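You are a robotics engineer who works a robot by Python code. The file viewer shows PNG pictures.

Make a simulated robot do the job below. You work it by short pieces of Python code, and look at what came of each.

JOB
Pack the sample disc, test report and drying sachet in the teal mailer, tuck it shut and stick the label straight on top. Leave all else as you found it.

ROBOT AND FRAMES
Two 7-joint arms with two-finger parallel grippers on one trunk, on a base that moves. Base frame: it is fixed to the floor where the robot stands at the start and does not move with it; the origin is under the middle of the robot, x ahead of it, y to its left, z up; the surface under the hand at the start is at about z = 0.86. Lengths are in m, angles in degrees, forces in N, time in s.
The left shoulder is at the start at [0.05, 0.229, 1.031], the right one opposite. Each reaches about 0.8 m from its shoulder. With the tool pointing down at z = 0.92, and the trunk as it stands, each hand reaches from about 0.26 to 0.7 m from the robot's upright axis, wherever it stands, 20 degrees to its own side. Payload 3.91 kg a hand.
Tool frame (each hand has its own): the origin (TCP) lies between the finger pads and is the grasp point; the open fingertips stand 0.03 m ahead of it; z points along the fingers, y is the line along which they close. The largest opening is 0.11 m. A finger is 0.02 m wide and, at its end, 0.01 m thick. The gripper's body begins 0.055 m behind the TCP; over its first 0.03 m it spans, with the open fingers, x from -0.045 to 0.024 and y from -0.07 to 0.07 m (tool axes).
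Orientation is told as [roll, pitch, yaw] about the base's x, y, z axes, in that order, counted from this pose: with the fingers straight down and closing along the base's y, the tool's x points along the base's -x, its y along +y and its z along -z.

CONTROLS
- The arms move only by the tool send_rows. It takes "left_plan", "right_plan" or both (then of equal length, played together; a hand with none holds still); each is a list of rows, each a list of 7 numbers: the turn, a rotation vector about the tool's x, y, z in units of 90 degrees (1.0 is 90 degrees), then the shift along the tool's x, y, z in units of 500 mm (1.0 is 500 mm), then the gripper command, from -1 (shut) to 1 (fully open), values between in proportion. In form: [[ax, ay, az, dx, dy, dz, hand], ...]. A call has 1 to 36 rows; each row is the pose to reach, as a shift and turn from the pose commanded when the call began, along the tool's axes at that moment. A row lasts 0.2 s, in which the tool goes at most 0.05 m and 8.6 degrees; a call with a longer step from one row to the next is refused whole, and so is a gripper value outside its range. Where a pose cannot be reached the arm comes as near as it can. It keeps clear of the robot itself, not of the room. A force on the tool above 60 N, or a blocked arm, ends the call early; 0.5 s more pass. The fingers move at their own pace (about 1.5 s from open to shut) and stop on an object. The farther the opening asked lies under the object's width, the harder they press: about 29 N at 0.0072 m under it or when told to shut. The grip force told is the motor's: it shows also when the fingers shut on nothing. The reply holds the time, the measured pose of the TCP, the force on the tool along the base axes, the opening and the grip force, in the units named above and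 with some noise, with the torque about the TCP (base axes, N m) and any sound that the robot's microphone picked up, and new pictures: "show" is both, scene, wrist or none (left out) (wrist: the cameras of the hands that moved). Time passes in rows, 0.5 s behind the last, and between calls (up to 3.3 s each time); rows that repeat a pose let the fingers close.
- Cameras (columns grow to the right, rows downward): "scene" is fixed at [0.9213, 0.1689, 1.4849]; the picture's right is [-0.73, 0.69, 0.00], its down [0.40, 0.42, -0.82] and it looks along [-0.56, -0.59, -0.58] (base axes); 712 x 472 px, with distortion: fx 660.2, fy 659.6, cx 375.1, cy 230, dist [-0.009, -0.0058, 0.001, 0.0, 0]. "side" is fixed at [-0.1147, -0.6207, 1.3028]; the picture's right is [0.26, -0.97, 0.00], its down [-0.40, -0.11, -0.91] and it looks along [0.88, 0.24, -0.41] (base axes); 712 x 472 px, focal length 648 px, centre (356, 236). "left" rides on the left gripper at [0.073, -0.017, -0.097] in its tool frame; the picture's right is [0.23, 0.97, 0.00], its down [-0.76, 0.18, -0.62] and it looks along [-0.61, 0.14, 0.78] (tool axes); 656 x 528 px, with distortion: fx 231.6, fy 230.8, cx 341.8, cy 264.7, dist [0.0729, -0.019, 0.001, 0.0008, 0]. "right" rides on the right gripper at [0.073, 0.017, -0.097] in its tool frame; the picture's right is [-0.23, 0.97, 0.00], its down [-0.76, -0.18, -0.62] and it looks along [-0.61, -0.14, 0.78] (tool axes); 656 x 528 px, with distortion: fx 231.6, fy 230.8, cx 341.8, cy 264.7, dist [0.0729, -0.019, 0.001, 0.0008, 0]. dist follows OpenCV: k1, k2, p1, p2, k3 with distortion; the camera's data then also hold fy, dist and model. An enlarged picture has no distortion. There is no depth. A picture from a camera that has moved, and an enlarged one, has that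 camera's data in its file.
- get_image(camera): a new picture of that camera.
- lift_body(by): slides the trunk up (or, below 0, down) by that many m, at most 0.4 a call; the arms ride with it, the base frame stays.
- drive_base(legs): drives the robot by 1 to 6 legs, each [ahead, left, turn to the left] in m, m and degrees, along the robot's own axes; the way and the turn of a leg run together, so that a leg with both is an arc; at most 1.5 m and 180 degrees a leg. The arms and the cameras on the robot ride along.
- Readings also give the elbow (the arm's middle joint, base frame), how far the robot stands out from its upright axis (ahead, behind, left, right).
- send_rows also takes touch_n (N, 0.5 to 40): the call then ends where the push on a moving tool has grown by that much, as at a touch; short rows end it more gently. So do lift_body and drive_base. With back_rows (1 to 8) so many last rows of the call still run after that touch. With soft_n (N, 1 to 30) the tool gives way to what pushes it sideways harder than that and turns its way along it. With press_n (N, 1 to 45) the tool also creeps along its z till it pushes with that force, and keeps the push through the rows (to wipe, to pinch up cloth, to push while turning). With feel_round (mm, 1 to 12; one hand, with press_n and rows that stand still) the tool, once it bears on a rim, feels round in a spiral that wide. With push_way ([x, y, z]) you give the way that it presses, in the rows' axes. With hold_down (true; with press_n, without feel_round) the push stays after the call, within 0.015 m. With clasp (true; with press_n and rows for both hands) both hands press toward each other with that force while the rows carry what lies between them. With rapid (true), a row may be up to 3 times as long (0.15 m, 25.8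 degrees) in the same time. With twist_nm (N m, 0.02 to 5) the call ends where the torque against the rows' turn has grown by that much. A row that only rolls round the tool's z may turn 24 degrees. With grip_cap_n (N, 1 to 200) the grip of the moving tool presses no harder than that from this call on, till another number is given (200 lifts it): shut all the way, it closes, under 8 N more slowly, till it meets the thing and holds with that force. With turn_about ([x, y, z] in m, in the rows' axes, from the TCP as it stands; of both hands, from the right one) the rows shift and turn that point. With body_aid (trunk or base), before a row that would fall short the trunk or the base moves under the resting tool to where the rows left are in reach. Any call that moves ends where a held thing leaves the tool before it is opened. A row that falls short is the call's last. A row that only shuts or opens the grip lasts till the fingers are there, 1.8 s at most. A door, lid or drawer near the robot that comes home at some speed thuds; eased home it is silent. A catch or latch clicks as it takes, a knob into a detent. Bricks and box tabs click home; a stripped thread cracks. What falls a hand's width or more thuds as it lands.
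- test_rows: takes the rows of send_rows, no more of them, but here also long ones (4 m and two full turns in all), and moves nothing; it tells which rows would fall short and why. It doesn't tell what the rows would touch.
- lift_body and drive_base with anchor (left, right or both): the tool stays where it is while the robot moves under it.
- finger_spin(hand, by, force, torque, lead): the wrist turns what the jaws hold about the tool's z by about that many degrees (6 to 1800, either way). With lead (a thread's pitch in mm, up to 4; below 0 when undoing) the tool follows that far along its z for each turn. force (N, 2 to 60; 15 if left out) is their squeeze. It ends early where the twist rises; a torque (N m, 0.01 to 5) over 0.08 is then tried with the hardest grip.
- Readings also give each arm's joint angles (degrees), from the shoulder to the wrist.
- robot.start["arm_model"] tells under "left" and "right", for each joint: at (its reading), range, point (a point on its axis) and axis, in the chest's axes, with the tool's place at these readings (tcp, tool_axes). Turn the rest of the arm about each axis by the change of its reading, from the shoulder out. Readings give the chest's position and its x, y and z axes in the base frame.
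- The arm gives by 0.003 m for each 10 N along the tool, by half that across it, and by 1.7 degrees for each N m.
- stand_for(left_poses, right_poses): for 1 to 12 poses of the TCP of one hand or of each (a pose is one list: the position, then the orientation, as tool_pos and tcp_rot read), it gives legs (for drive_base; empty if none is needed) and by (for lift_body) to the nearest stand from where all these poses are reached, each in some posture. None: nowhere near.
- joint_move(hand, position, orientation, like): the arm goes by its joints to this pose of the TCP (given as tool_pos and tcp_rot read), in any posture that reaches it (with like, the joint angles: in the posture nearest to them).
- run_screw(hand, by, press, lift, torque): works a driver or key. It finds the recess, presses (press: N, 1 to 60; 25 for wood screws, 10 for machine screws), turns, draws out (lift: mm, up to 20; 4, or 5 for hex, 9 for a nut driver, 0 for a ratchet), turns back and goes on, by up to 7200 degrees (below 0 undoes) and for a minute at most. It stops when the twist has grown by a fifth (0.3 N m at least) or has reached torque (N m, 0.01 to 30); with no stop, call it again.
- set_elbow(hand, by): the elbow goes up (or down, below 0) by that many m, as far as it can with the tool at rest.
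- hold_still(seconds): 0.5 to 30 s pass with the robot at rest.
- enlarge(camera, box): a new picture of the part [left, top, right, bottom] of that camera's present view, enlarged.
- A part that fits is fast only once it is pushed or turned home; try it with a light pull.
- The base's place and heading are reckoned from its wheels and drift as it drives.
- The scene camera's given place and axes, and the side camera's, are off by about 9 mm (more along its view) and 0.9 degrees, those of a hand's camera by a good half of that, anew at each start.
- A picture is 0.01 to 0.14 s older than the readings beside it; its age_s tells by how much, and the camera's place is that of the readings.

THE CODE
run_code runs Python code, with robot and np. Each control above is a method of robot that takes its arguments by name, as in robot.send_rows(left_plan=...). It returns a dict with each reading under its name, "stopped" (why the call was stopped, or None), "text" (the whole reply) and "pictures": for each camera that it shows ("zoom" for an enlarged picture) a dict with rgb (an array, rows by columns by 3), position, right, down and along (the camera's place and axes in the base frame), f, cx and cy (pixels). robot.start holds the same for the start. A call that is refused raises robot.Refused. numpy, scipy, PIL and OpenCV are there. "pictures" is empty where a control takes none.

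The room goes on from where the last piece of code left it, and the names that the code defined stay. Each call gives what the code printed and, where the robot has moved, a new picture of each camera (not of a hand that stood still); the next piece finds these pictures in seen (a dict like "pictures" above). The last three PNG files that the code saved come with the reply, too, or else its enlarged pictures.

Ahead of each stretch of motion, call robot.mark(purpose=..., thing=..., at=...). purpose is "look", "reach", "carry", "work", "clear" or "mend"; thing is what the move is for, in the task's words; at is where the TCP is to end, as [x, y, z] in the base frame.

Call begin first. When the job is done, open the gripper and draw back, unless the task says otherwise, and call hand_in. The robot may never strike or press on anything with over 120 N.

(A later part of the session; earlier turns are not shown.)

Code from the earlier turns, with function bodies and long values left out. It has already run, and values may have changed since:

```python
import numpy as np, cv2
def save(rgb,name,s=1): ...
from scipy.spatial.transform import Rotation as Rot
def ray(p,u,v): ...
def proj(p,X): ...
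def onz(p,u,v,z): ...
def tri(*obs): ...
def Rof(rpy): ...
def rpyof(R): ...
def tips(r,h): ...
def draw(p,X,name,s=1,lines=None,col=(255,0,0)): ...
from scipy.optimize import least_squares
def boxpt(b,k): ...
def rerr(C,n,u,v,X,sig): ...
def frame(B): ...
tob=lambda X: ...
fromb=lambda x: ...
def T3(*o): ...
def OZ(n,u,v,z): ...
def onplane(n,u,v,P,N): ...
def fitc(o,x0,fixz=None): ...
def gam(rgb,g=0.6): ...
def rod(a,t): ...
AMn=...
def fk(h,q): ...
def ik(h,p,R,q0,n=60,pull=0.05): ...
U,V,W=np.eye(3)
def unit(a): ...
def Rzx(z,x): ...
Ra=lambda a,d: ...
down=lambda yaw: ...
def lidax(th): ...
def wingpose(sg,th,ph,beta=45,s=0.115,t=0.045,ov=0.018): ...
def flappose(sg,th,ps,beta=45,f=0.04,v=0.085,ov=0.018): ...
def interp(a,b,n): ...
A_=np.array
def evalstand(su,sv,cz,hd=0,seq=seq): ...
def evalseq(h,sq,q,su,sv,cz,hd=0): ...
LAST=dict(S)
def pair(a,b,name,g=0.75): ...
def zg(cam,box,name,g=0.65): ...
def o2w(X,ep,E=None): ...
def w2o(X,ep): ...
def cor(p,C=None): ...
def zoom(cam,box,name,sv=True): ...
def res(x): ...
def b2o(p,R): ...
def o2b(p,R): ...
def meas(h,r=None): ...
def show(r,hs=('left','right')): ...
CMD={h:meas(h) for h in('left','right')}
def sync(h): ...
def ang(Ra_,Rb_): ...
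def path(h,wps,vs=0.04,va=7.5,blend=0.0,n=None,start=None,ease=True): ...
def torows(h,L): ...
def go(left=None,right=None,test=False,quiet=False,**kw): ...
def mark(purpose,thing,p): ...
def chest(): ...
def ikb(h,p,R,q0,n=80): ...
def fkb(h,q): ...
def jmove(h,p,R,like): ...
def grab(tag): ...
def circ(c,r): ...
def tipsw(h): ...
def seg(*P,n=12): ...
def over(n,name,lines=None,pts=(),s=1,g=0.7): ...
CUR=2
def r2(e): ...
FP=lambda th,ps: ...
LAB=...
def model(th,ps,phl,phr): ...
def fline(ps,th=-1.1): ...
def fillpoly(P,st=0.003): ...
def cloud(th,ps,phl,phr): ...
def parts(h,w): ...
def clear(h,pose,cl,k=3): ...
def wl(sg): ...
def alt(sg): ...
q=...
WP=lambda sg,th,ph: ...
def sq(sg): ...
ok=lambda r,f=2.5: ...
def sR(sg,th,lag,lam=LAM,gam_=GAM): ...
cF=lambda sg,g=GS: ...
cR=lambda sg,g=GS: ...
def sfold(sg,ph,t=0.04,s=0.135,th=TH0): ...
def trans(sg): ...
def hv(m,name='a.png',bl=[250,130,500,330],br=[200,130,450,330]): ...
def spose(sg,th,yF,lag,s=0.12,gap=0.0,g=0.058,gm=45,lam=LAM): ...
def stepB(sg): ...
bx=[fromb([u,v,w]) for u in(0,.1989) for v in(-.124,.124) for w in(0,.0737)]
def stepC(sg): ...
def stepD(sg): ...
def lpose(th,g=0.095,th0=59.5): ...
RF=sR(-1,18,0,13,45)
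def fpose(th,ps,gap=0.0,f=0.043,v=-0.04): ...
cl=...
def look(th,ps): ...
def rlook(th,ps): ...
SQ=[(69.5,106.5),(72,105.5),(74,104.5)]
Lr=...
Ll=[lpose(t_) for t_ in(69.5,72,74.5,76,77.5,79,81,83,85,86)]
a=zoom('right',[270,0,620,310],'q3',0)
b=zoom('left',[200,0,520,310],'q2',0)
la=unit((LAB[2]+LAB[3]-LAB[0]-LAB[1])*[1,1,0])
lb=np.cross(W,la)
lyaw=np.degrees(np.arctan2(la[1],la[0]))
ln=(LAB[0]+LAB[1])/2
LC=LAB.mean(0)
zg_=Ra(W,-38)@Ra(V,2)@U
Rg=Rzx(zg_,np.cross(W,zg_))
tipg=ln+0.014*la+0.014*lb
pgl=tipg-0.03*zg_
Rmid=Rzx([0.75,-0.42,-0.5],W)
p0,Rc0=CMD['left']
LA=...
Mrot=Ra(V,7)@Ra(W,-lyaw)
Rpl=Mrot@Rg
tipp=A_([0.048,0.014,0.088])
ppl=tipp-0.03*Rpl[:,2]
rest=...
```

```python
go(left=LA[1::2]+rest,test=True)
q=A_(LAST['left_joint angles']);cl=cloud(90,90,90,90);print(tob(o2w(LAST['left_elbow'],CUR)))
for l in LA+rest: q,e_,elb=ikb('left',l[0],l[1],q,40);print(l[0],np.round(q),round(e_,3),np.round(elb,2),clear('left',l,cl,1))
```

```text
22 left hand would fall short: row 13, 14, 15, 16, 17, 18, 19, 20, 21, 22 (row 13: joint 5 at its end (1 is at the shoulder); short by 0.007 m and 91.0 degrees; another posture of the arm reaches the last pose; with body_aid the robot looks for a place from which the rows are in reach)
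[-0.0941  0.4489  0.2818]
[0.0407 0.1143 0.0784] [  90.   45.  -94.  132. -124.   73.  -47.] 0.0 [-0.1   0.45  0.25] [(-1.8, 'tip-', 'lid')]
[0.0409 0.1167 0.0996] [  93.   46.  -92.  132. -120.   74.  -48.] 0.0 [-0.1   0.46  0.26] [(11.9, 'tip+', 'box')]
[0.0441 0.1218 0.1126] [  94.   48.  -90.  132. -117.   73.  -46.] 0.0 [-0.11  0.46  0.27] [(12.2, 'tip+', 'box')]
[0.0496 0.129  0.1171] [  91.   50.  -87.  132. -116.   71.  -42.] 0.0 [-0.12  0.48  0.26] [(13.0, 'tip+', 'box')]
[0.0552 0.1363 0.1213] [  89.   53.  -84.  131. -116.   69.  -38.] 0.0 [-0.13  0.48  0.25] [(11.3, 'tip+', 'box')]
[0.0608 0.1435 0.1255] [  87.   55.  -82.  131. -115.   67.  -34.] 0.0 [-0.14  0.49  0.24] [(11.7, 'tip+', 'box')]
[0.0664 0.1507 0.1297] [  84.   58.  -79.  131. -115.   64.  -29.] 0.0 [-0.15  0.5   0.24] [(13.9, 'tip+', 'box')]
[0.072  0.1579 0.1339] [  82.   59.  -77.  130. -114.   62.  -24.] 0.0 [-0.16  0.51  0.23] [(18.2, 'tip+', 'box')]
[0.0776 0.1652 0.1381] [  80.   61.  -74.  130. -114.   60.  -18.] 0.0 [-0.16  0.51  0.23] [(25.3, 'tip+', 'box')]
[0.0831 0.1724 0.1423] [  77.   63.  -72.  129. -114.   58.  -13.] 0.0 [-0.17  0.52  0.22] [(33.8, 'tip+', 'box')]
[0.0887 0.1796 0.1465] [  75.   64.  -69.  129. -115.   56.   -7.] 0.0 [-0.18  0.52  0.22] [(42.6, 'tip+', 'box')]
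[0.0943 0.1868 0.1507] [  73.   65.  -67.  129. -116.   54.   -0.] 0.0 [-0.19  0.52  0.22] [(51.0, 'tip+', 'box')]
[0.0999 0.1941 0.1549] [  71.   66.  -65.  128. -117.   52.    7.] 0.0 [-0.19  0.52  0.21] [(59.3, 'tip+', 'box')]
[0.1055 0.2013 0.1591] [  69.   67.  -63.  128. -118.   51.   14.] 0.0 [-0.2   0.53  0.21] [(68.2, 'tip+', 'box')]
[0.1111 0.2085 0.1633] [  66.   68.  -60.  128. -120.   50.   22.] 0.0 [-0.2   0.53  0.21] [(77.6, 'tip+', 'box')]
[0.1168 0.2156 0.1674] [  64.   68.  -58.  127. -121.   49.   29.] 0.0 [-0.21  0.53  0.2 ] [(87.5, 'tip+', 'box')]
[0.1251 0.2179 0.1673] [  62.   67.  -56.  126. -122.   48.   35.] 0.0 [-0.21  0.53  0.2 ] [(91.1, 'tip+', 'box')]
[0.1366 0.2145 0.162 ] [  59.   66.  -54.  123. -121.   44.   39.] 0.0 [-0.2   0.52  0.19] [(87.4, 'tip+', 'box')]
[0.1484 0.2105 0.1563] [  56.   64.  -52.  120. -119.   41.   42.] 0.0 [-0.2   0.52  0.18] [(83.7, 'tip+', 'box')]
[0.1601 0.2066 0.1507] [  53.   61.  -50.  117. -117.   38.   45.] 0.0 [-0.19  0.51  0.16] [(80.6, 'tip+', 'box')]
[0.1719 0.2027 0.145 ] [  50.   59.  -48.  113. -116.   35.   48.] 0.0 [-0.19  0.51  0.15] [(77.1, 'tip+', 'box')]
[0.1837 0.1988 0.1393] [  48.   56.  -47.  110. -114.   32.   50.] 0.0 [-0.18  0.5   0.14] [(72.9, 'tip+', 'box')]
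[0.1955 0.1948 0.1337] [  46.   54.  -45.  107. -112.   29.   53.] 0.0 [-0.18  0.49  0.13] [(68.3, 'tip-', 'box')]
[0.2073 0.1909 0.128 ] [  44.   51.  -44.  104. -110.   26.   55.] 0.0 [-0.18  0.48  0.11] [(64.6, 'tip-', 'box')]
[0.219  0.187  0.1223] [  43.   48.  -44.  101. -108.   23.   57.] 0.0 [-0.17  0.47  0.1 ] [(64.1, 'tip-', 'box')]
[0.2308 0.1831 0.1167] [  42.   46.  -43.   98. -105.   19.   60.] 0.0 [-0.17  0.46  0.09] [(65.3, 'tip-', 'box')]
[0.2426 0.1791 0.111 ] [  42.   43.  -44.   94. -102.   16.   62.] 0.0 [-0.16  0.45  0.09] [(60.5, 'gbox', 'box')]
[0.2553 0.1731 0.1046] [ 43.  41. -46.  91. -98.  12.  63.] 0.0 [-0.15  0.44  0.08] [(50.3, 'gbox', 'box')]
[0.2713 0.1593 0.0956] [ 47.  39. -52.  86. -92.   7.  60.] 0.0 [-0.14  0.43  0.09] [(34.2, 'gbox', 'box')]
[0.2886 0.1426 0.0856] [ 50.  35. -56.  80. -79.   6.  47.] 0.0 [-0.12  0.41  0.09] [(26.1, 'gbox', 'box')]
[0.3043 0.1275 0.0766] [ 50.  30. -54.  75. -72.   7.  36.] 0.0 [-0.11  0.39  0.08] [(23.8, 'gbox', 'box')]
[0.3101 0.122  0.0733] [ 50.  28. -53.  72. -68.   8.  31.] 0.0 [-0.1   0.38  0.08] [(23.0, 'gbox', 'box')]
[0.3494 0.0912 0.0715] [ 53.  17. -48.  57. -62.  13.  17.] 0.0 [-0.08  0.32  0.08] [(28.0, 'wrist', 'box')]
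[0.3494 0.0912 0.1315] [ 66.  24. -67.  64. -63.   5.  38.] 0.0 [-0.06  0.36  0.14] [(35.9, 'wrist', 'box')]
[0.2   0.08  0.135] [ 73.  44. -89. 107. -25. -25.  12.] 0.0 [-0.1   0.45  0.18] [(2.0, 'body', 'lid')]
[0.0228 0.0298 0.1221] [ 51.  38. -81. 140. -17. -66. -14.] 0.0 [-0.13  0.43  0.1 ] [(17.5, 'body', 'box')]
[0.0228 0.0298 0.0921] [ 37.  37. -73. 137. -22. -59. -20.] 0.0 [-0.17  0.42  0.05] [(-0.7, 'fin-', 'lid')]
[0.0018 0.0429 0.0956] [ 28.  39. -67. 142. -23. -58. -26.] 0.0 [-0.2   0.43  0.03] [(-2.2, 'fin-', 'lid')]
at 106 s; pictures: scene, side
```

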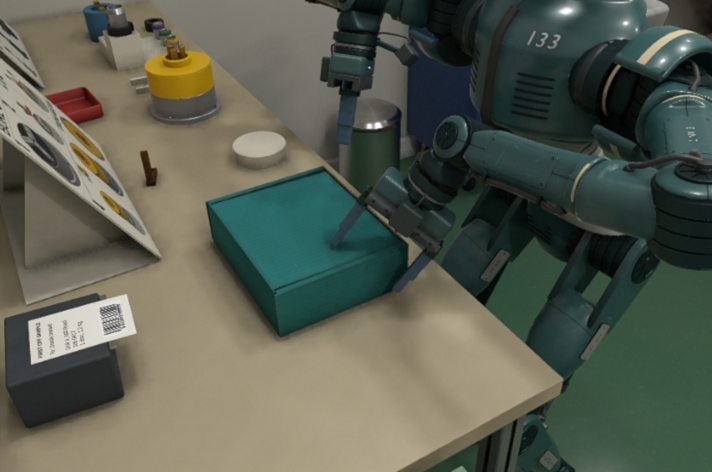

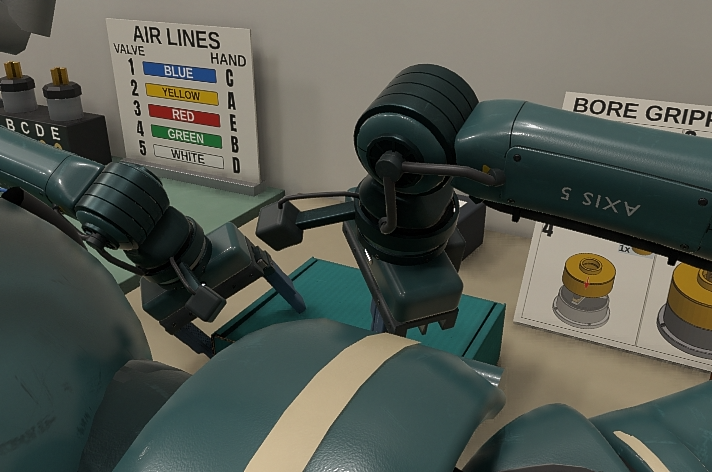

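```python
def ikfix(h,p,R,q0,wel=None,j5=None):
    def f(q):
        x_,R_,P_=fkb(h,q);return np.r_[(x_-p)*1000,250*Rot.from_matrix(R_@R.T).as_rotvec(),[(P_[3,2]-wel)*100] if wel is not None else [(q[4]-j5)*0.2]]
    s=least_squares(f,q0,bounds=tuple(AMn[h]['rg'].T));return s.x,np.linalg.norm(s.fun[:6]),fkb(h,s.x)[2][3]
plift=p0+[0.005,0.022,0.075]
qa,_,_=ikfix('left',plift,Rc0,LAST['left_joint angles'],wel=0.30);print(qa)
ppre=A_([0.275,0.155,0.10])
for j5 in(0,-20,-40):
    for l in [(ppre,Rg)]+[LA[-1]]+rest:
        q,e_,elb=ikfix('left',l[0],l[1],[75,45,-85,85,j5,0,-30],j5=j5);print(j5,l[0],np.round(q),round(e_,1),np.round(elb,2))
qb,_,_=ikfix('left',ppre,Rg,[75,45,-85,85,-10,0,-30],j5=-10)
for t_ in np.linspace(0,1,11):
    x_,R_,P_=fkb('left',qa+(qb-qa)*t_);print(round(t_,1),x_,np.round(R_[:,2],2),np.round(P_[3],2),clear('left',(x_,R_,0.095),cl,1))
```

```text
[ 103.174    49.5533  -92.9167  131.5551 -108.7966   72.1814  -52.7152]
0 [0.275 0.155 0.1  ] [ 57.  42. -66.  85.   0.  -0. -24.] 0.0 [-0.12  0.44  0.13]
0 [0.3101 0.122  0.0733] [ 57.  32. -66.  72.   0.   3. -28.] 0.0 [-0.09  0.4   0.11]
0 [0.3494 0.0912 0.0715] [ 62.  22. -68.  57.  -0.   8. -28.] 0.0 [-0.06  0.35  0.12]
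0 [0.3494 0.0912 0.1315] [ 70.  26. -75.  64.  -0.   3. -18.] 0.0 [-0.05  0.37  0.16]
0 [0.2   0.08  0.135] [ 53.  41. -64. 107.  -0. -21. -27.] 0.0 [-0.13  0.44  0.11]
0 [0.0228 0.0298 0.1221] [ -2.   3. -33. 140.  -0. -55. -85.] 0.0 [-0.32  0.25 -0.06]
0 [0.0228 0.0298 0.0921] [ -6.   5. -33. 137.  -0. -48. -85.] 0.0 [-0.34  0.26 -0.06]
0 [0.0018 0.0429 0.0956] [-10.   7. -32. 142.  -0. -48. -85.] 0.0 [-0.36  0.27 -0.06]
-20 [0.275 0.155 0.1  ] [ 57.  42. -66.  85. -20.  -0.  -4.] 0.0 [-0.12  0.44  0.13]
-20 [0.3101 0.122  0.0733] [ 56.  31. -64.  72. -20.   4. -10.] 0.0 [-0.1   0.39  0.1 ]
-20 [0.3494 0.0912 0.0715] [ 59.  21. -63.  57. -20.   8. -12.] 0.0 [-0.07  0.34  0.11]
-20 [0.3494 0.0912 0.1315] [ 69.  25. -74.  64. -20.   3.   0.] 0.0 [-0.06  0.37  0.16]
-20 [0.2   0.08  0.135] [ 68.  44. -83. 107. -20. -24.   4.] 0.0 [-0.11  0.45  0.16]
-20 [0.0228 0.0298 0.1221] [  74.   38. -102.  140.  -18.  -71.    5.] 0.0 [-0.08  0.42  0.18]
-20 [0.0228 0.0298 0.0921] [ 28.  34. -64. 137. -20. -56. -29.] 0.0 [-0.2   0.41  0.02]
-20 [0.0018 0.0429 0.0956] [ 20.  35. -59. 142. -20. -55. -35.] 0.0 [-0.23  0.41  0.01]
-40 [0.275 0.155 0.1  ] [ 57.  42. -67.  85. -40.  -0.  16.] 0.0 [-0.12  0.44  0.13]
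-40 [0.3101 0.122  0.0733] [ 54.  30. -61.  72. -40.   4.   8.] 0.0 [-0.1   0.39  0.1 ]
-40 [0.3494 0.0912 0.0715] [ 57.  19. -57.  57. -40.  10.   3.] 0.0 [-0.07  0.34  0.1 ]
-40 [0.3494 0.0912 0.1315] [ 68.  25. -71.  64. -40.   3.  18.] 0.0 [-0.06  0.36  0.15]
-40 [0.2   0.08  0.135] [  99.   39. -122.  107.  -40.  -36.   46.] 0.0 [-0.08  0.43  0.28]
-40 [0.0228 0.0298 0.1221] [  74.   38. -102.  140.  -18.  -71.    5.] 0.4 [-0.08  0.42  0.18]
-40 [0.0228 0.0298 0.0921] [  67.   38. -102.  137.  -24.  -69.    5.] 0.3 [-0.09  0.43  0.15]
-40 [0.0018 0.0429 0.0956] [  67.   41. -104.  142.  -27.  -71.    5.] 0.3 [-0.1   0.44  0.15]
0.0 [0.0457 0.1355 0.1453] [ 0.52 -0.22 -0.83] [-0.12  0.47  0.3 ] [(36.5, 'tip+', 'box')]
0.1 [0.0394 0.1082 0.1329] [ 0.36 -0.38 -0.85] [-0.11  0.47  0.28] [(4.0, 'tip+', 'box')]
0.2 [0.0367 0.0814 0.1309] [ 0.22 -0.54 -0.81] [-0.11  0.47  0.27] [(-0.5, 'tip+', 'flap')]
0.3 [0.0412 0.058  0.1377] [ 0.12 -0.69 -0.71] [-0.1   0.46  0.25] [(15.3, 'tip+', 'flap')]
0.4 [0.0552 0.0406 0.1501] [ 0.08 -0.82 -0.57] [-0.1   0.46  0.23] [(39.2, 'tip+', 'flap')]
0.5 [0.0797 0.0319 0.1639] [ 0.1  -0.91 -0.4 ] [-0.1   0.46  0.21] [(58.8, 'tip-', 'lid')]
0.6 [0.114  0.0341 0.1743] [ 0.19 -0.95 -0.23] [-0.1   0.45  0.2 ] [(59.1, 'tip-', 'lid')]
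0.7 [0.1553 0.0481 0.1763] [ 0.32 -0.94 -0.1 ] [-0.1   0.45  0.18] [(50.7, 'body', 'lid')]
0.8 [0.1995 0.0741 0.1661] [ 0.48 -0.88 -0.01] [-0.11  0.45  0.16] [(32.4, 'fb-', 'lid')]
0.9 [0.2413 0.1106 0.1409] [ 0.65 -0.76  0.01] [-0.11  0.45  0.14] [(25.8, 'body', 'box')]
1.0 [0.275 0.155 0.1  ] [ 0.79 -0.62 -0.03] [-0.12  0.44  0.13] [(31.9, 'gbox', 'box')]
at 106 s; pictures: none, as the robot has not moved
```

```python
plift=p0+[0.003,0.02,0.06]
qa,_,_=ikfix('left',plift,Rc0,LAST['left_joint angles'],wel=0.30);print(qa)
ppre=A_([0.275,0.155,0.10])
qb,e_,elb=ikfix('left',ppre,Rg,[90,40,-110,85,-90,-25,80],wel=0.25);print(qb,e_,elb)
q=qb
for l in [LA[-1]]+rest:
    q,e_,elb=ikfix('left',l[0],l[1],q,wel=0.24);print(l[0],np.round(q),round(e_,1),np.round(elb,2))
for t_ in np.linspace(0,1,11):
    x_,R_,P_=fkb('left',qa+(qb-qa)*t_);print(round(t_,1),x_,np.round(R_[:,2],2),np.round(P_[3],2),clear('left',(x_,R_,0.095),cl,1),'cam',np.round(x_+R_@[.083,-.018,-.111],3))
```

```text
[ 103.3943   49.1398  -96.3678  132.3411 -111.5418   70.187   -50.606 ]
[  91.9358   40.4211 -120.3597   85.4745  -74.9041  -27.2173   80.4863] 1.6989416320351815e-13 [-0.0811  0.4369  0.25  ]
[0.3101 0.122  0.0733] [  90.   29. -125.   72.  -76.  -31.   88.] 0.0 [-0.05  0.38  0.24]
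[0.3494 0.0912 0.0715] [  90.   17. -133.   57.  -76.  -33.  100.] 0.0 [-0.03  0.32  0.24]
[0.3494 0.0912 0.1315] [  89.   25. -112.   64.  -84.  -19.   94.] 0.0 [-0.04  0.36  0.24]
[0.2   0.08  0.135] [  89.   43. -109.  107.  -36.  -31.   34.] 0.0 [-0.09  0.45  0.24]
[0.0228 0.0298 0.1221] [  89.   34. -116.  140.  -17.  -76.   19.] 0.0 [-0.06  0.41  0.24]
[0.0228 0.0298 0.0921] [  90.   30. -124.  137.  -23.  -77.   25.] 0.0 [-0.05  0.39  0.24]
[0.0018 0.0429 0.0956] [  90.   32. -126.  142.  -25.  -81.   24.] 0.0 [-0.06  0.4   0.24]
0.0 [0.0437 0.1335 0.1303] [ 0.52 -0.22 -0.83] [-0.12  0.47  0.3 ] [(29.1, 'tip+', 'box')] cam [-0.061  0.089  0.211]
0.1 [0.0546 0.1134 0.1168] [ 0.44 -0.34 -0.83] [-0.11  0.47  0.3 ] [(-2.7, 'tip+', 'box')] cam [-0.028  0.075  0.223]
0.2 [0.0683 0.0961 0.107 ] [ 0.39 -0.46 -0.8 ] [-0.11  0.46  0.29] [(-5.4, 'fin+', 'lid')] cam [0.011 0.071 0.232]
0.3 [0.0856 0.0823 0.1005] [ 0.37 -0.56 -0.74] [-0.1   0.46  0.29] [(-5.2, 'tip+', 'lid')] cam [0.054 0.079 0.237]
0.4 [0.1068 0.0732 0.0966] [ 0.37 -0.64 -0.67] [-0.1   0.46  0.28] [(-5.8, 'tip+', 'lid')] cam [0.097 0.097 0.234]
0.5 [0.1318 0.0698 0.0946] [ 0.4  -0.71 -0.58] [-0.1   0.45  0.28] [(-6.1, 'tip-', 'lid')] cam [0.137 0.125 0.223]
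0.6 [0.1598 0.0728 0.094 ] [ 0.46 -0.75 -0.48] [-0.09  0.45  0.27] [(-8.4, 'fin-', 'wl')] cam [0.172 0.158 0.204]
0.7 [0.1897 0.0829 0.0942] [ 0.53 -0.76 -0.37] [-0.09  0.45  0.27] [(-0.7, 'fin-', 'box')] cam [0.199 0.194 0.179]
0.8 [0.2201 0.1002 0.0952] [ 0.62 -0.74 -0.26] [-0.09  0.44  0.26] [(3.6, 'gbox', 'box')] cam [0.218 0.229 0.149]
0.9 [0.2491 0.1245 0.0971] [ 0.71 -0.69 -0.15] [-0.08  0.44  0.26] [(13.2, 'gbox', 'box')] cam [0.23  0.262 0.117]
1.0 [0.275 0.155 0.1  ] [ 0.79 -0.62 -0.03] [-0.08  0.44  0.25] [(31.9, 'gbox', 'box')] cam [0.238 0.289 0.086]
at 106 s; pictures: none, as the robot has not moved
```

```python
LA1=path('left',[(p0+[0,0.003,0.022],Rc0,0.095,3),(p0+[0,0.012,0.05],Rc0,0.095),([0.135,0.225,0.18],Rmid,0.026)],vs=0.04,va=8.2,blend=1.5)
print([clear('left',l,cl,1)[0][0] for l in LA1])
t=go(left=LA1,test=True)
if 'every row' in t['text']:
    mark('reach','label',pgl);r=go(left=LA1)
zoom('scene',[190,140,430,350],'r5',0);over('r5','a.png',None,bx,g=.55,s=2)
zg('right',[270,0,620,310],'q3',0.55);
```

```text
[-3.7, 6.5, 17.0, 19.6, 18.9, 20.4, 22.8, 26.9, 33.4, 41.4, 50.5, 59.5, 68.0, 76.7, 86.1, 95.8, 105.1, 108.5]
18 every row is in reach
t 110.2 stopped: None
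left box [0.1311 0.2248 0.1804] z [ 0.758 -0.421 -0.498] x [ 0.437 -0.239  0.867] F [-0.4  0.2  1.2] T [ 0.02 -0.03  0.  ] w 0.0247 g 0.0 q [  90   71  -84  124 -119   41   38]
  | left joints allow a turn about the tool's z of: [240.0, -140.0]
at 110 s; pictures: scene, left, side, a.png, q3.png
```

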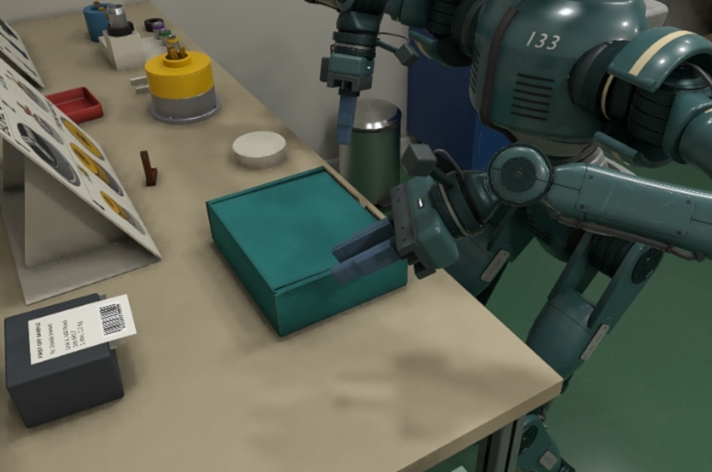

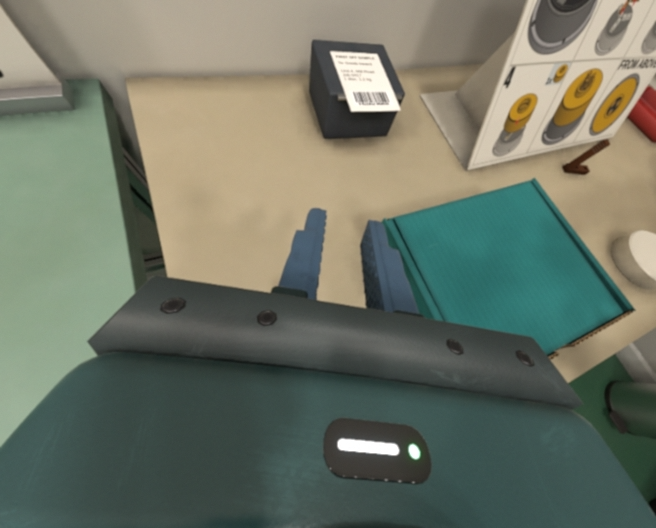

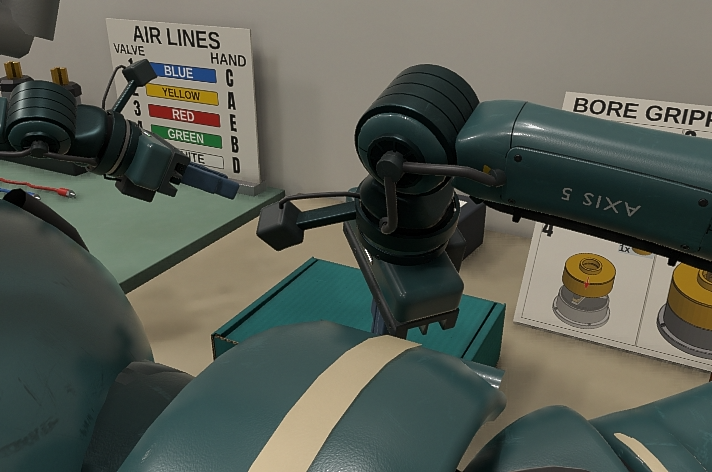

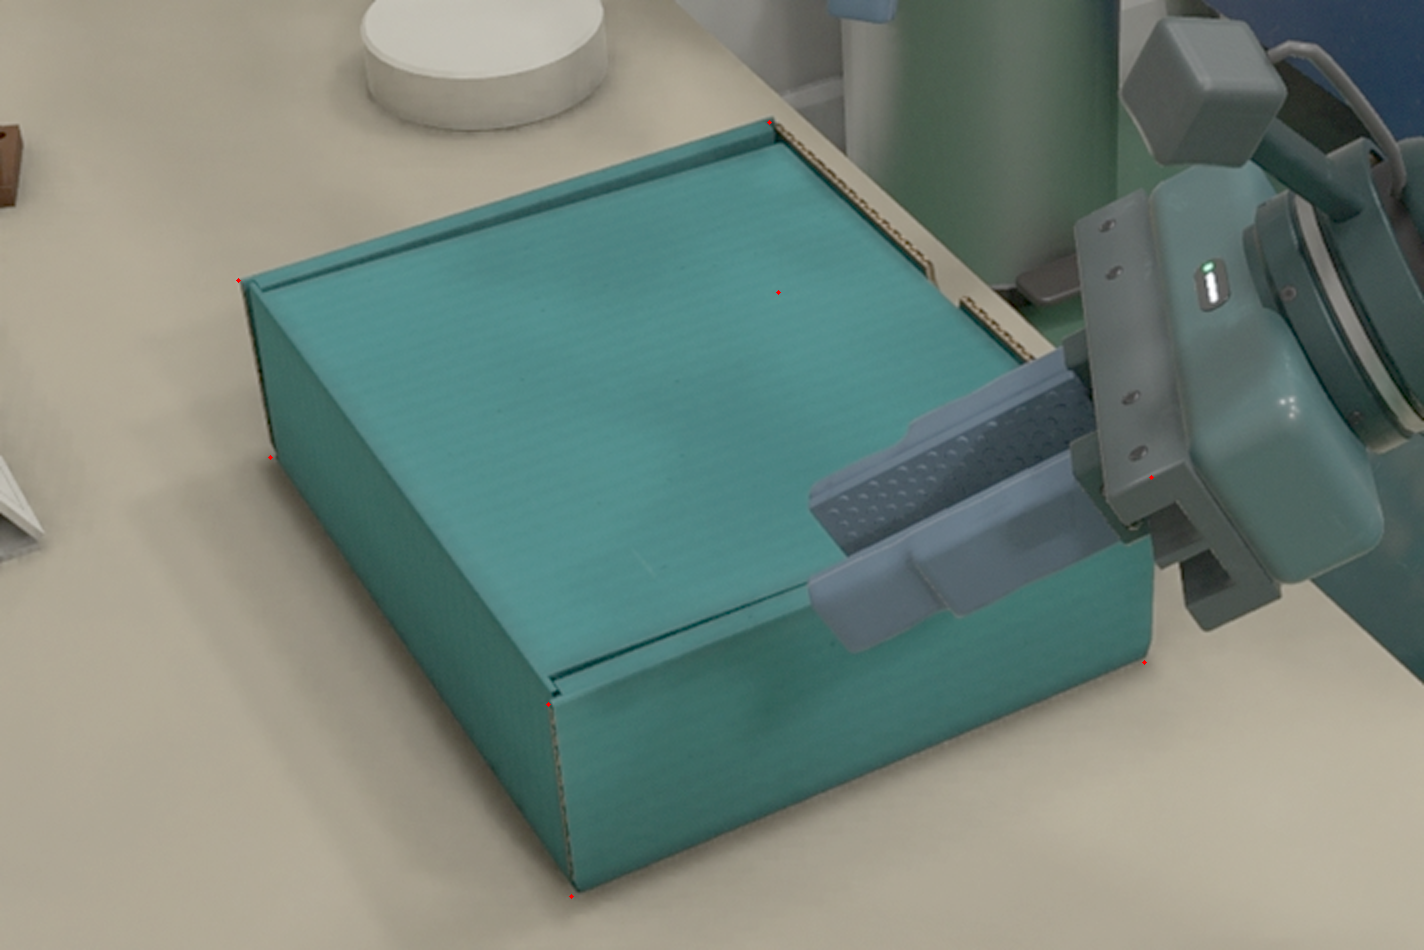

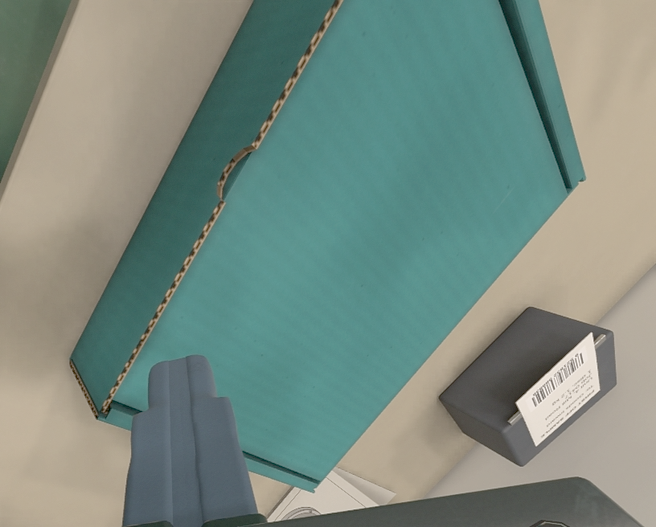

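```python
grab('9');qa=A_(LAST['left_joint angles']);print(fkb('left',qa)[0],meas('left')[0])
for ppre in (A_([0.275,0.155,0.10]),A_([0.29,0.14,0.09])):
    qb,e_,elb=ikfix('left',ppre,Rg,[90,40,-110,85,-90,-25,80],wel=0.25);print(qb,e_,elb)
    for t_ in np.linspace(0,1,11):
        x_,R_,P_=fkb('left',qa+(qb-qa)*t_);print(round(t_,1),x_,np.round(R_[:,2],2),np.round(P_[3],2),clear('left',(x_,R_,0.026),cl,1),'cam',np.round(x_+R_@[.083,-.018,-.111],3))
```

```text
[0.1313 0.2257 0.1815] [0.1311 0.2248 0.1804]
[  92.2302   40.4281 -120.5442   85.4296  -75.0178  -27.2057   80.7996] 4.102485626046633e-13 [-0.0815  0.4363  0.25  ]
0.0 [0.1313 0.2257 0.1815] [ 0.76 -0.42 -0.5 ] [-0.21  0.53  0.25] [(110.1, 'tip+', 'box')] cam [0.092 0.268 0.309]
0.1 [0.1415 0.2047 0.1682] [ 0.71 -0.51 -0.48] [-0.19  0.53  0.25] [(88.7, 'tip+', 'box')] cam [0.114 0.268 0.289]
0.2 [0.1521 0.1863 0.1566] [ 0.67 -0.58 -0.46] [-0.18  0.52  0.25] [(73.7, 'tip+', 'box')] cam [0.134 0.269 0.268]
0.3 [0.1636 0.1708 0.1465] [ 0.64 -0.64 -0.42] [-0.16  0.51  0.25] [(58.0, 'tip-', 'box')] cam [0.153 0.269 0.245]
0.4 [0.1763 0.1585 0.1373] [ 0.63 -0.68 -0.37] [-0.15  0.5   0.25] [(40.5, 'tip-', 'box')] cam [0.17  0.27  0.221]
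0.5 [0.1904 0.1495 0.129 ] [ 0.63 -0.71 -0.32] [-0.14  0.49  0.25] [(28.2, 'tip-', 'box')] cam [0.186 0.272 0.196]
0.6 [0.2058 0.144  0.1212] [ 0.65 -0.72 -0.26] [-0.13  0.48  0.25] [(28.1, 'tip-', 'box')] cam [0.199 0.274 0.171]
0.7 [0.2224 0.1419 0.1141] [ 0.67 -0.71 -0.21] [-0.11  0.47  0.25] [(31.7, 'fin-', 'box')] cam [0.211 0.277 0.147]
0.8 [0.2398 0.1432 0.1079] [ 0.71 -0.69 -0.15] [-0.1   0.46  0.25] [(34.5, 'gbox', 'box')] cam [0.221 0.281 0.124]
0.9 [0.2575 0.1476 0.103 ] [ 0.75 -0.66 -0.09] [-0.09  0.45  0.25] [(31.1, 'gbox', 'box')] cam [0.23  0.285 0.104]
1.0 [0.275 0.155 0.1  ] [ 0.79 -0.62 -0.03] [-0.08  0.44  0.25] [(31.9, 'gbox', 'box')] cam [0.238 0.289 0.086]
[  92.2853   35.1754 -123.4908   80.2891  -74.3631  -29.4664   83.6469] 3.6801564220490723e-13 [-0.0654  0.4135  0.25  ]
0.0 [0.1313 0.2257 0.1815] [ 0.76 -0.42 -0.5 ] [-0.21  0.53  0.25] [(110.1, 'tip+', 'box')] cam [0.092 0.268 0.309]
0.1 [0.1436 0.203  0.1665] [ 0.71 -0.51 -0.49] [-0.19  0.52  0.25] [(86.5, 'tip+', 'box')] cam [0.116 0.267 0.288]
0.2 [0.1561 0.1829 0.1531] [ 0.67 -0.59 -0.46] [-0.17  0.52  0.25] [(69.2, 'tip+', 'box')] cam [0.139 0.266 0.264]
0.3 [0.1693 0.1659 0.1409] [ 0.64 -0.64 -0.42] [-0.16  0.51  0.25] [(50.3, 'tip-', 'box')] cam [0.16  0.265 0.239]
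0.4 [0.1837 0.1521 0.1298] [ 0.63 -0.68 -0.37] [-0.14  0.5   0.25] [(30.7, 'tip-', 'box')] cam [0.179 0.265 0.212]
0.5 [0.1994 0.1418 0.1195] [ 0.63 -0.71 -0.32] [-0.13  0.48  0.25] [(23.3, 'tip-', 'box')] cam [0.195 0.265 0.185]
0.6 [0.2164 0.135  0.1101] [ 0.64 -0.72 -0.27] [-0.11  0.47  0.25] [(24.6, 'fin-', 'box')] cam [0.21  0.266 0.159]
0.7 [0.2343 0.1317 0.1019] [ 0.67 -0.71 -0.22] [-0.1   0.46  0.25] [(26.8, 'gbox', 'box')] cam [0.222 0.267 0.134]
0.8 [0.2529 0.1317 0.0954] [ 0.71 -0.69 -0.16] [-0.09  0.44  0.25] [(19.1, 'gbox', 'box')] cam [0.233 0.269 0.111]
0.9 [0.2716 0.1346 0.0911] [ 0.75 -0.66 -0.1 ] [-0.08  0.43  0.25] [(15.6, 'gbox', 'box')] cam [0.244 0.271 0.092]
1.0 [0.29 0.14 0.09] [ 0.79 -0.62 -0.03] [-0.07  0.41  0.25] [(24.9, 'gbox', 'box')] cam [0.253 0.274 0.076]
at 110 s; pictures: none, as the robot has not moved
```

```python
ppre=A_([0.275,0.16,0.108]);qb,e_,elb=ikfix('left',ppre,Rg,[90,40,-110,85,-90,-25,80],wel=0.26)
mark('reach','label',pgl);r=jmove('left',ppre,Rg,qb);print('elbow',tob(o2w(LAST['left_elbow'],CUR)))
L=path('left',[(pgl-0.06*zg_,Rg,0.026),(pgl-0.035*zg_,Rg,0.026)],vs=0.02,blend=1.5)
full=L+path('left',rest,start=L[-1],vs=0.04)
t=go(left=full,test=True)
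if not r['stopped'] and 'every row' in t['text']:
    r=go(left=L);print('elbow',tob(o2w(LAST['left_elbow'],CUR)))
    lab=[fromb(X) for X in LAB]
    zoom('left',[260,90,430,260],'q2',0);zoom('scene',[60,260,220,390],'r5',0)
    save(np.hstack([over('q2',None,None,lab+tipsw('left'))[:475],over('r5',None,None,lab+tipsw('left'))]),'a.png')
```

```text
t 112.4 stopped: None
left box [0.2749 0.1593 0.1086] z [ 0.79  -0.612 -0.038] x [0.613 0.79  0.   ] F [-0.2 -0.7  0.6] T [-0.    0.02  0.03] w 0.0247 g 0.1 q [  93   42 -119   87  -75  -25   80]
elbow [-0.0846  0.4428  0.2504]
19 every row is in reach
t 113.9 stopped: None
left box [0.3211 0.1113 0.073 ] z [ 0.788 -0.615 -0.035] x [0.615 0.788 0.   ] F [-0.1  0.1  0.2] T [-0.    0.02  0.01] w 0.0247 g 0.1 q [  86   28 -119   69  -79  -27   88]
  | left joints allow a turn about the tool's z of: [270.0, -80.0]
elbow [-0.0471  0.3759  0.2241]
at 114 s; pictures: scene, left, side, a.png
```

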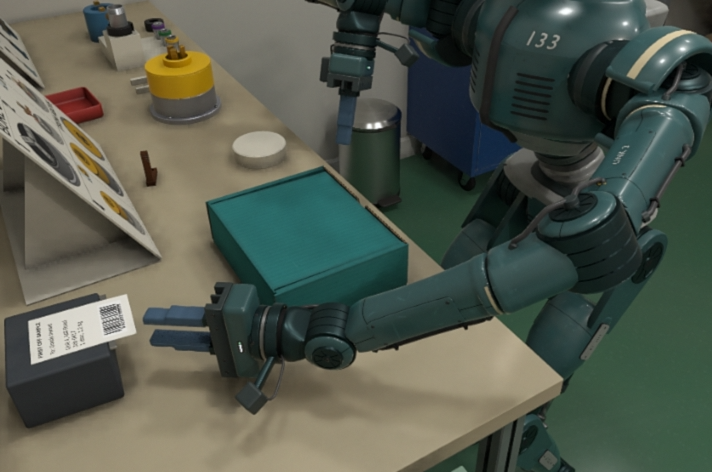

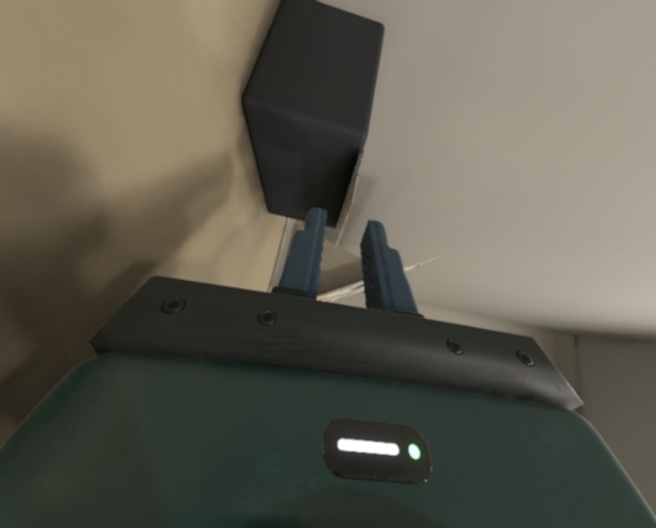

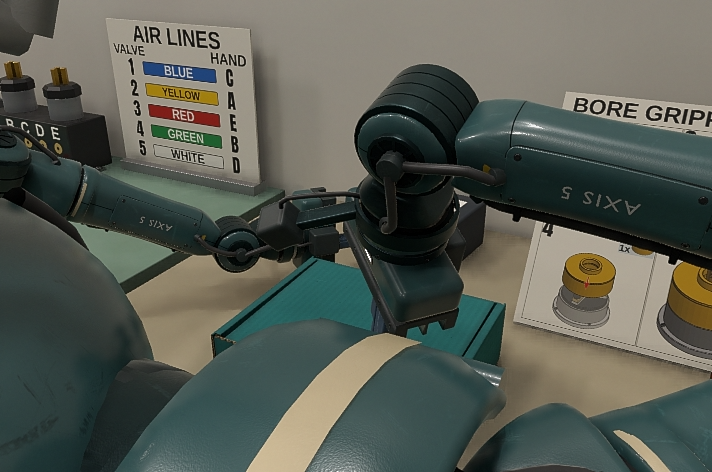

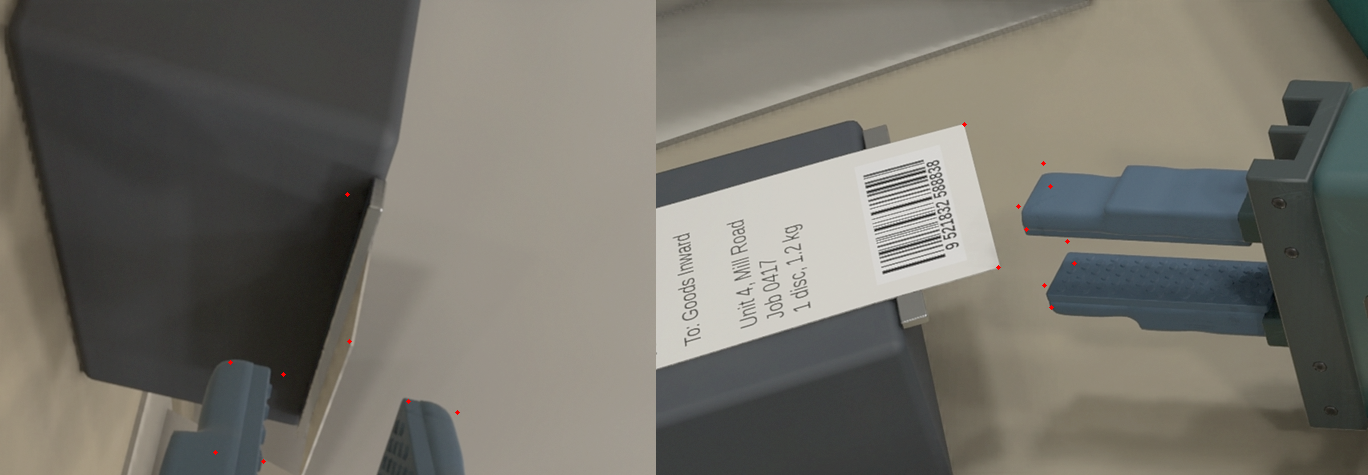

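```python
pg2=pgl+[0,0,0.0005]
mark('reach','label',pg2)
r=go(left=path('left',[(pg2,Rg,0.018)],vs=0.005),touch_n=3)
if not r['stopped']:
    r=go(left=[(pg2,Rg,0.0)]);GP=meas('left')
    zoom('scene',[10,260,190,400],'s0',0)
    mark('carry','label',ppl)
    r=go(left=path('left',[(pg2+[0,0,0.025]-0.002*la,Rg,0.0)],vs=0.007,blend=1))
    zoom('scene',[10,260,190,400],'s1',0);zoom('left',[250,0,480,280],'q2',0)
    save(np.hstack([over('s0',None,None,lab),over('s1',None,None,lab)]),'a.png');over('q2','b.png')
```

```text
t 115.8 stopped: None
left box [0.3492 0.0909 0.0708] z [ 0.788 -0.615 -0.035] x [ 0.615  0.788 -0.002] F [ 0.9 -0.8  0.5] T [-0.03 -0.01 -0.02] w 0.0196 g 0.0 q [  85   20 -119   57  -85  -26   98]
  | left joints allow a turn about the tool's z of: [270.0, -70.0]
t 116.7 stopped: None
left box [0.3503 0.0908 0.0764] z [ 0.788 -0.615 -0.024] x [0.615 0.788 0.   ] F [-0.5  0.8  4.4] T [-0.15 -0.22 -0.05] w 0.0003 g 29.1 q [  85   20 -119   57  -85  -27   98]
  | left_mean force: [-0.05, 0.16, 1.17]
  | right_mean force: [-0.21, 0.03, 0.01]
  | left joints allow a turn about the tool's z of: [270.0, -70.0]
t 118.1 stopped: None
left box [0.3472 0.0918 0.0971] z [ 0.788 -0.615 -0.035] x [ 0.615  0.788 -0.002] F [0.  0.  0.7] T [ 0.01  0.   -0.02] w 0.0002 g 29.5 q [  88   23 -117   62  -83  -24   95]
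  | left joints allow a turn about the tool's z of: [270.0, -80.0]
at 118 s; pictures: scene, left, side, a.png, b.png
```

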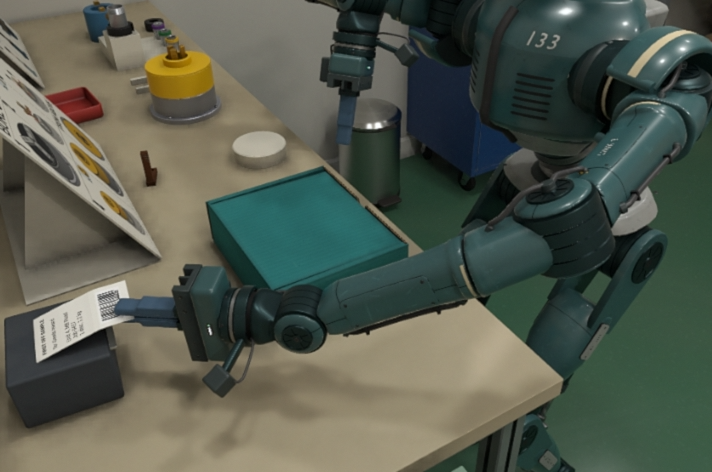

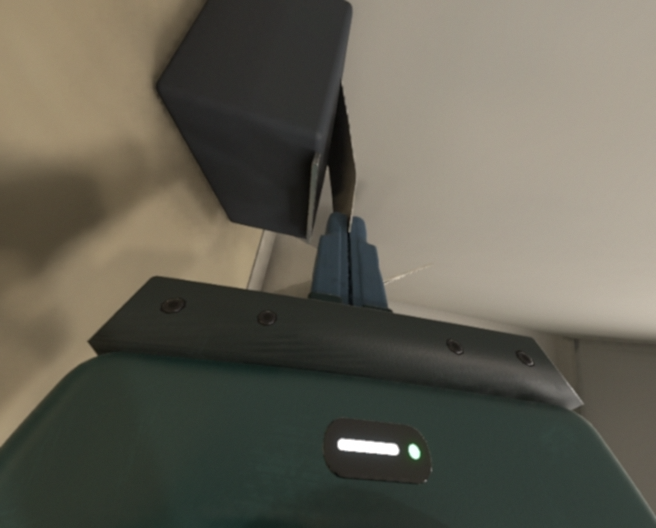

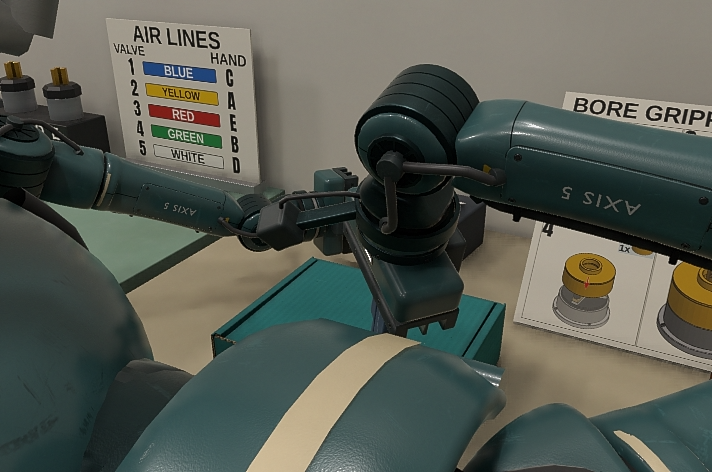

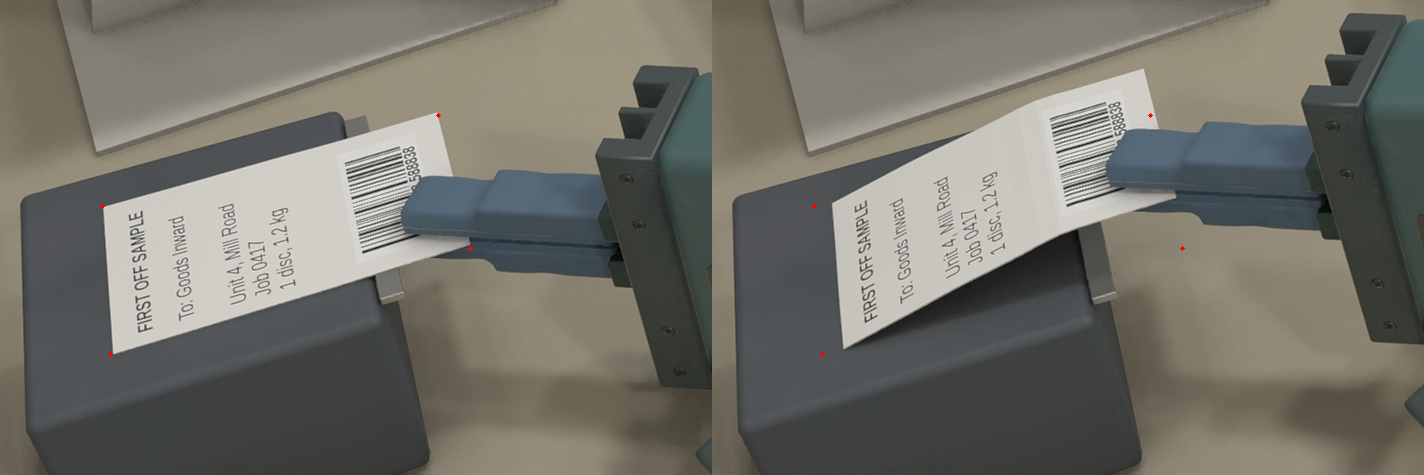

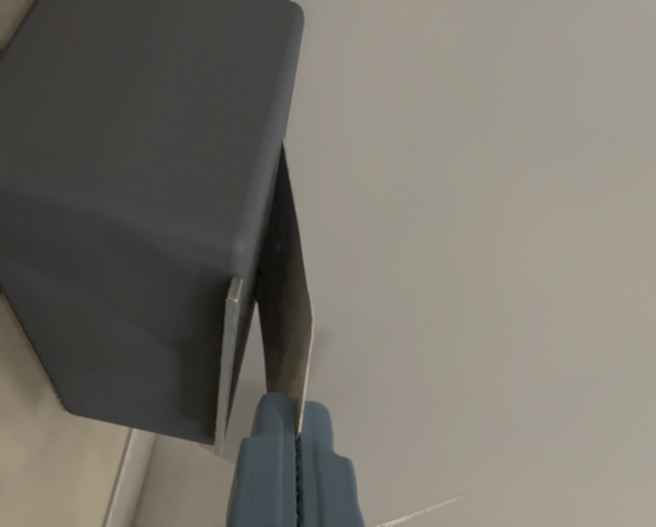

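```python
Rpl=Ra(W,-lyaw)@Rg;tipp=A_([0.049,0.014,0.088]);ppl=tipp-0.03*Rpl[:,2]
L=path('left',[([0.34,0.095,0.168],Rg,0.0),([ppl[0],ppl[1],0.16],Rpl,0.0)],vs=0.03,blend=1.5)
print([clear('left',l,cl,1)[0][0] for l in L])
t=go(left=L+[(ppl,Rpl,0),(ppl+[-0.025,0.0,0],Rpl,0.01)],test=True)
if 'every row' in t['text']:
    mark('carry','label',ppl);r=go(left=L);print('elbow',tob(o2w(LAST['left_elbow'],CUR)))
    zg('scene',[190,110,430,320],'t1',0.7);zg('right',[330,0,656,310],'t2',0.7);zg('left',[200,0,480,300],'t3',0.7)
```

```text
[26.7, 35.4, 54.7, 48.0, 36.4, 33.1, 32.2, 31.5, 30.8, 30.0, 29.3, 28.6, 27.9, 28.1, 31.6]
17 every row is in reach
t 121.5 stopped: None
left box [0.0213 0.0298 0.1585] z [ 0.849 -0.528 -0.037] x [ 0.528  0.849 -0.002] F [-0.6 -0.1  0.3] T [-0.   -0.04  0.02] w 0.0002 g 28.7 q [ 104   28 -125  142  -18  -82   27]
  | left joints allow a turn about the tool's z of: [230.0, -250.0]
elbow [-0.0524  0.3806  0.3041]
at 121 s; pictures: scene, left, side, t1.png, t2.png, t3.png
```

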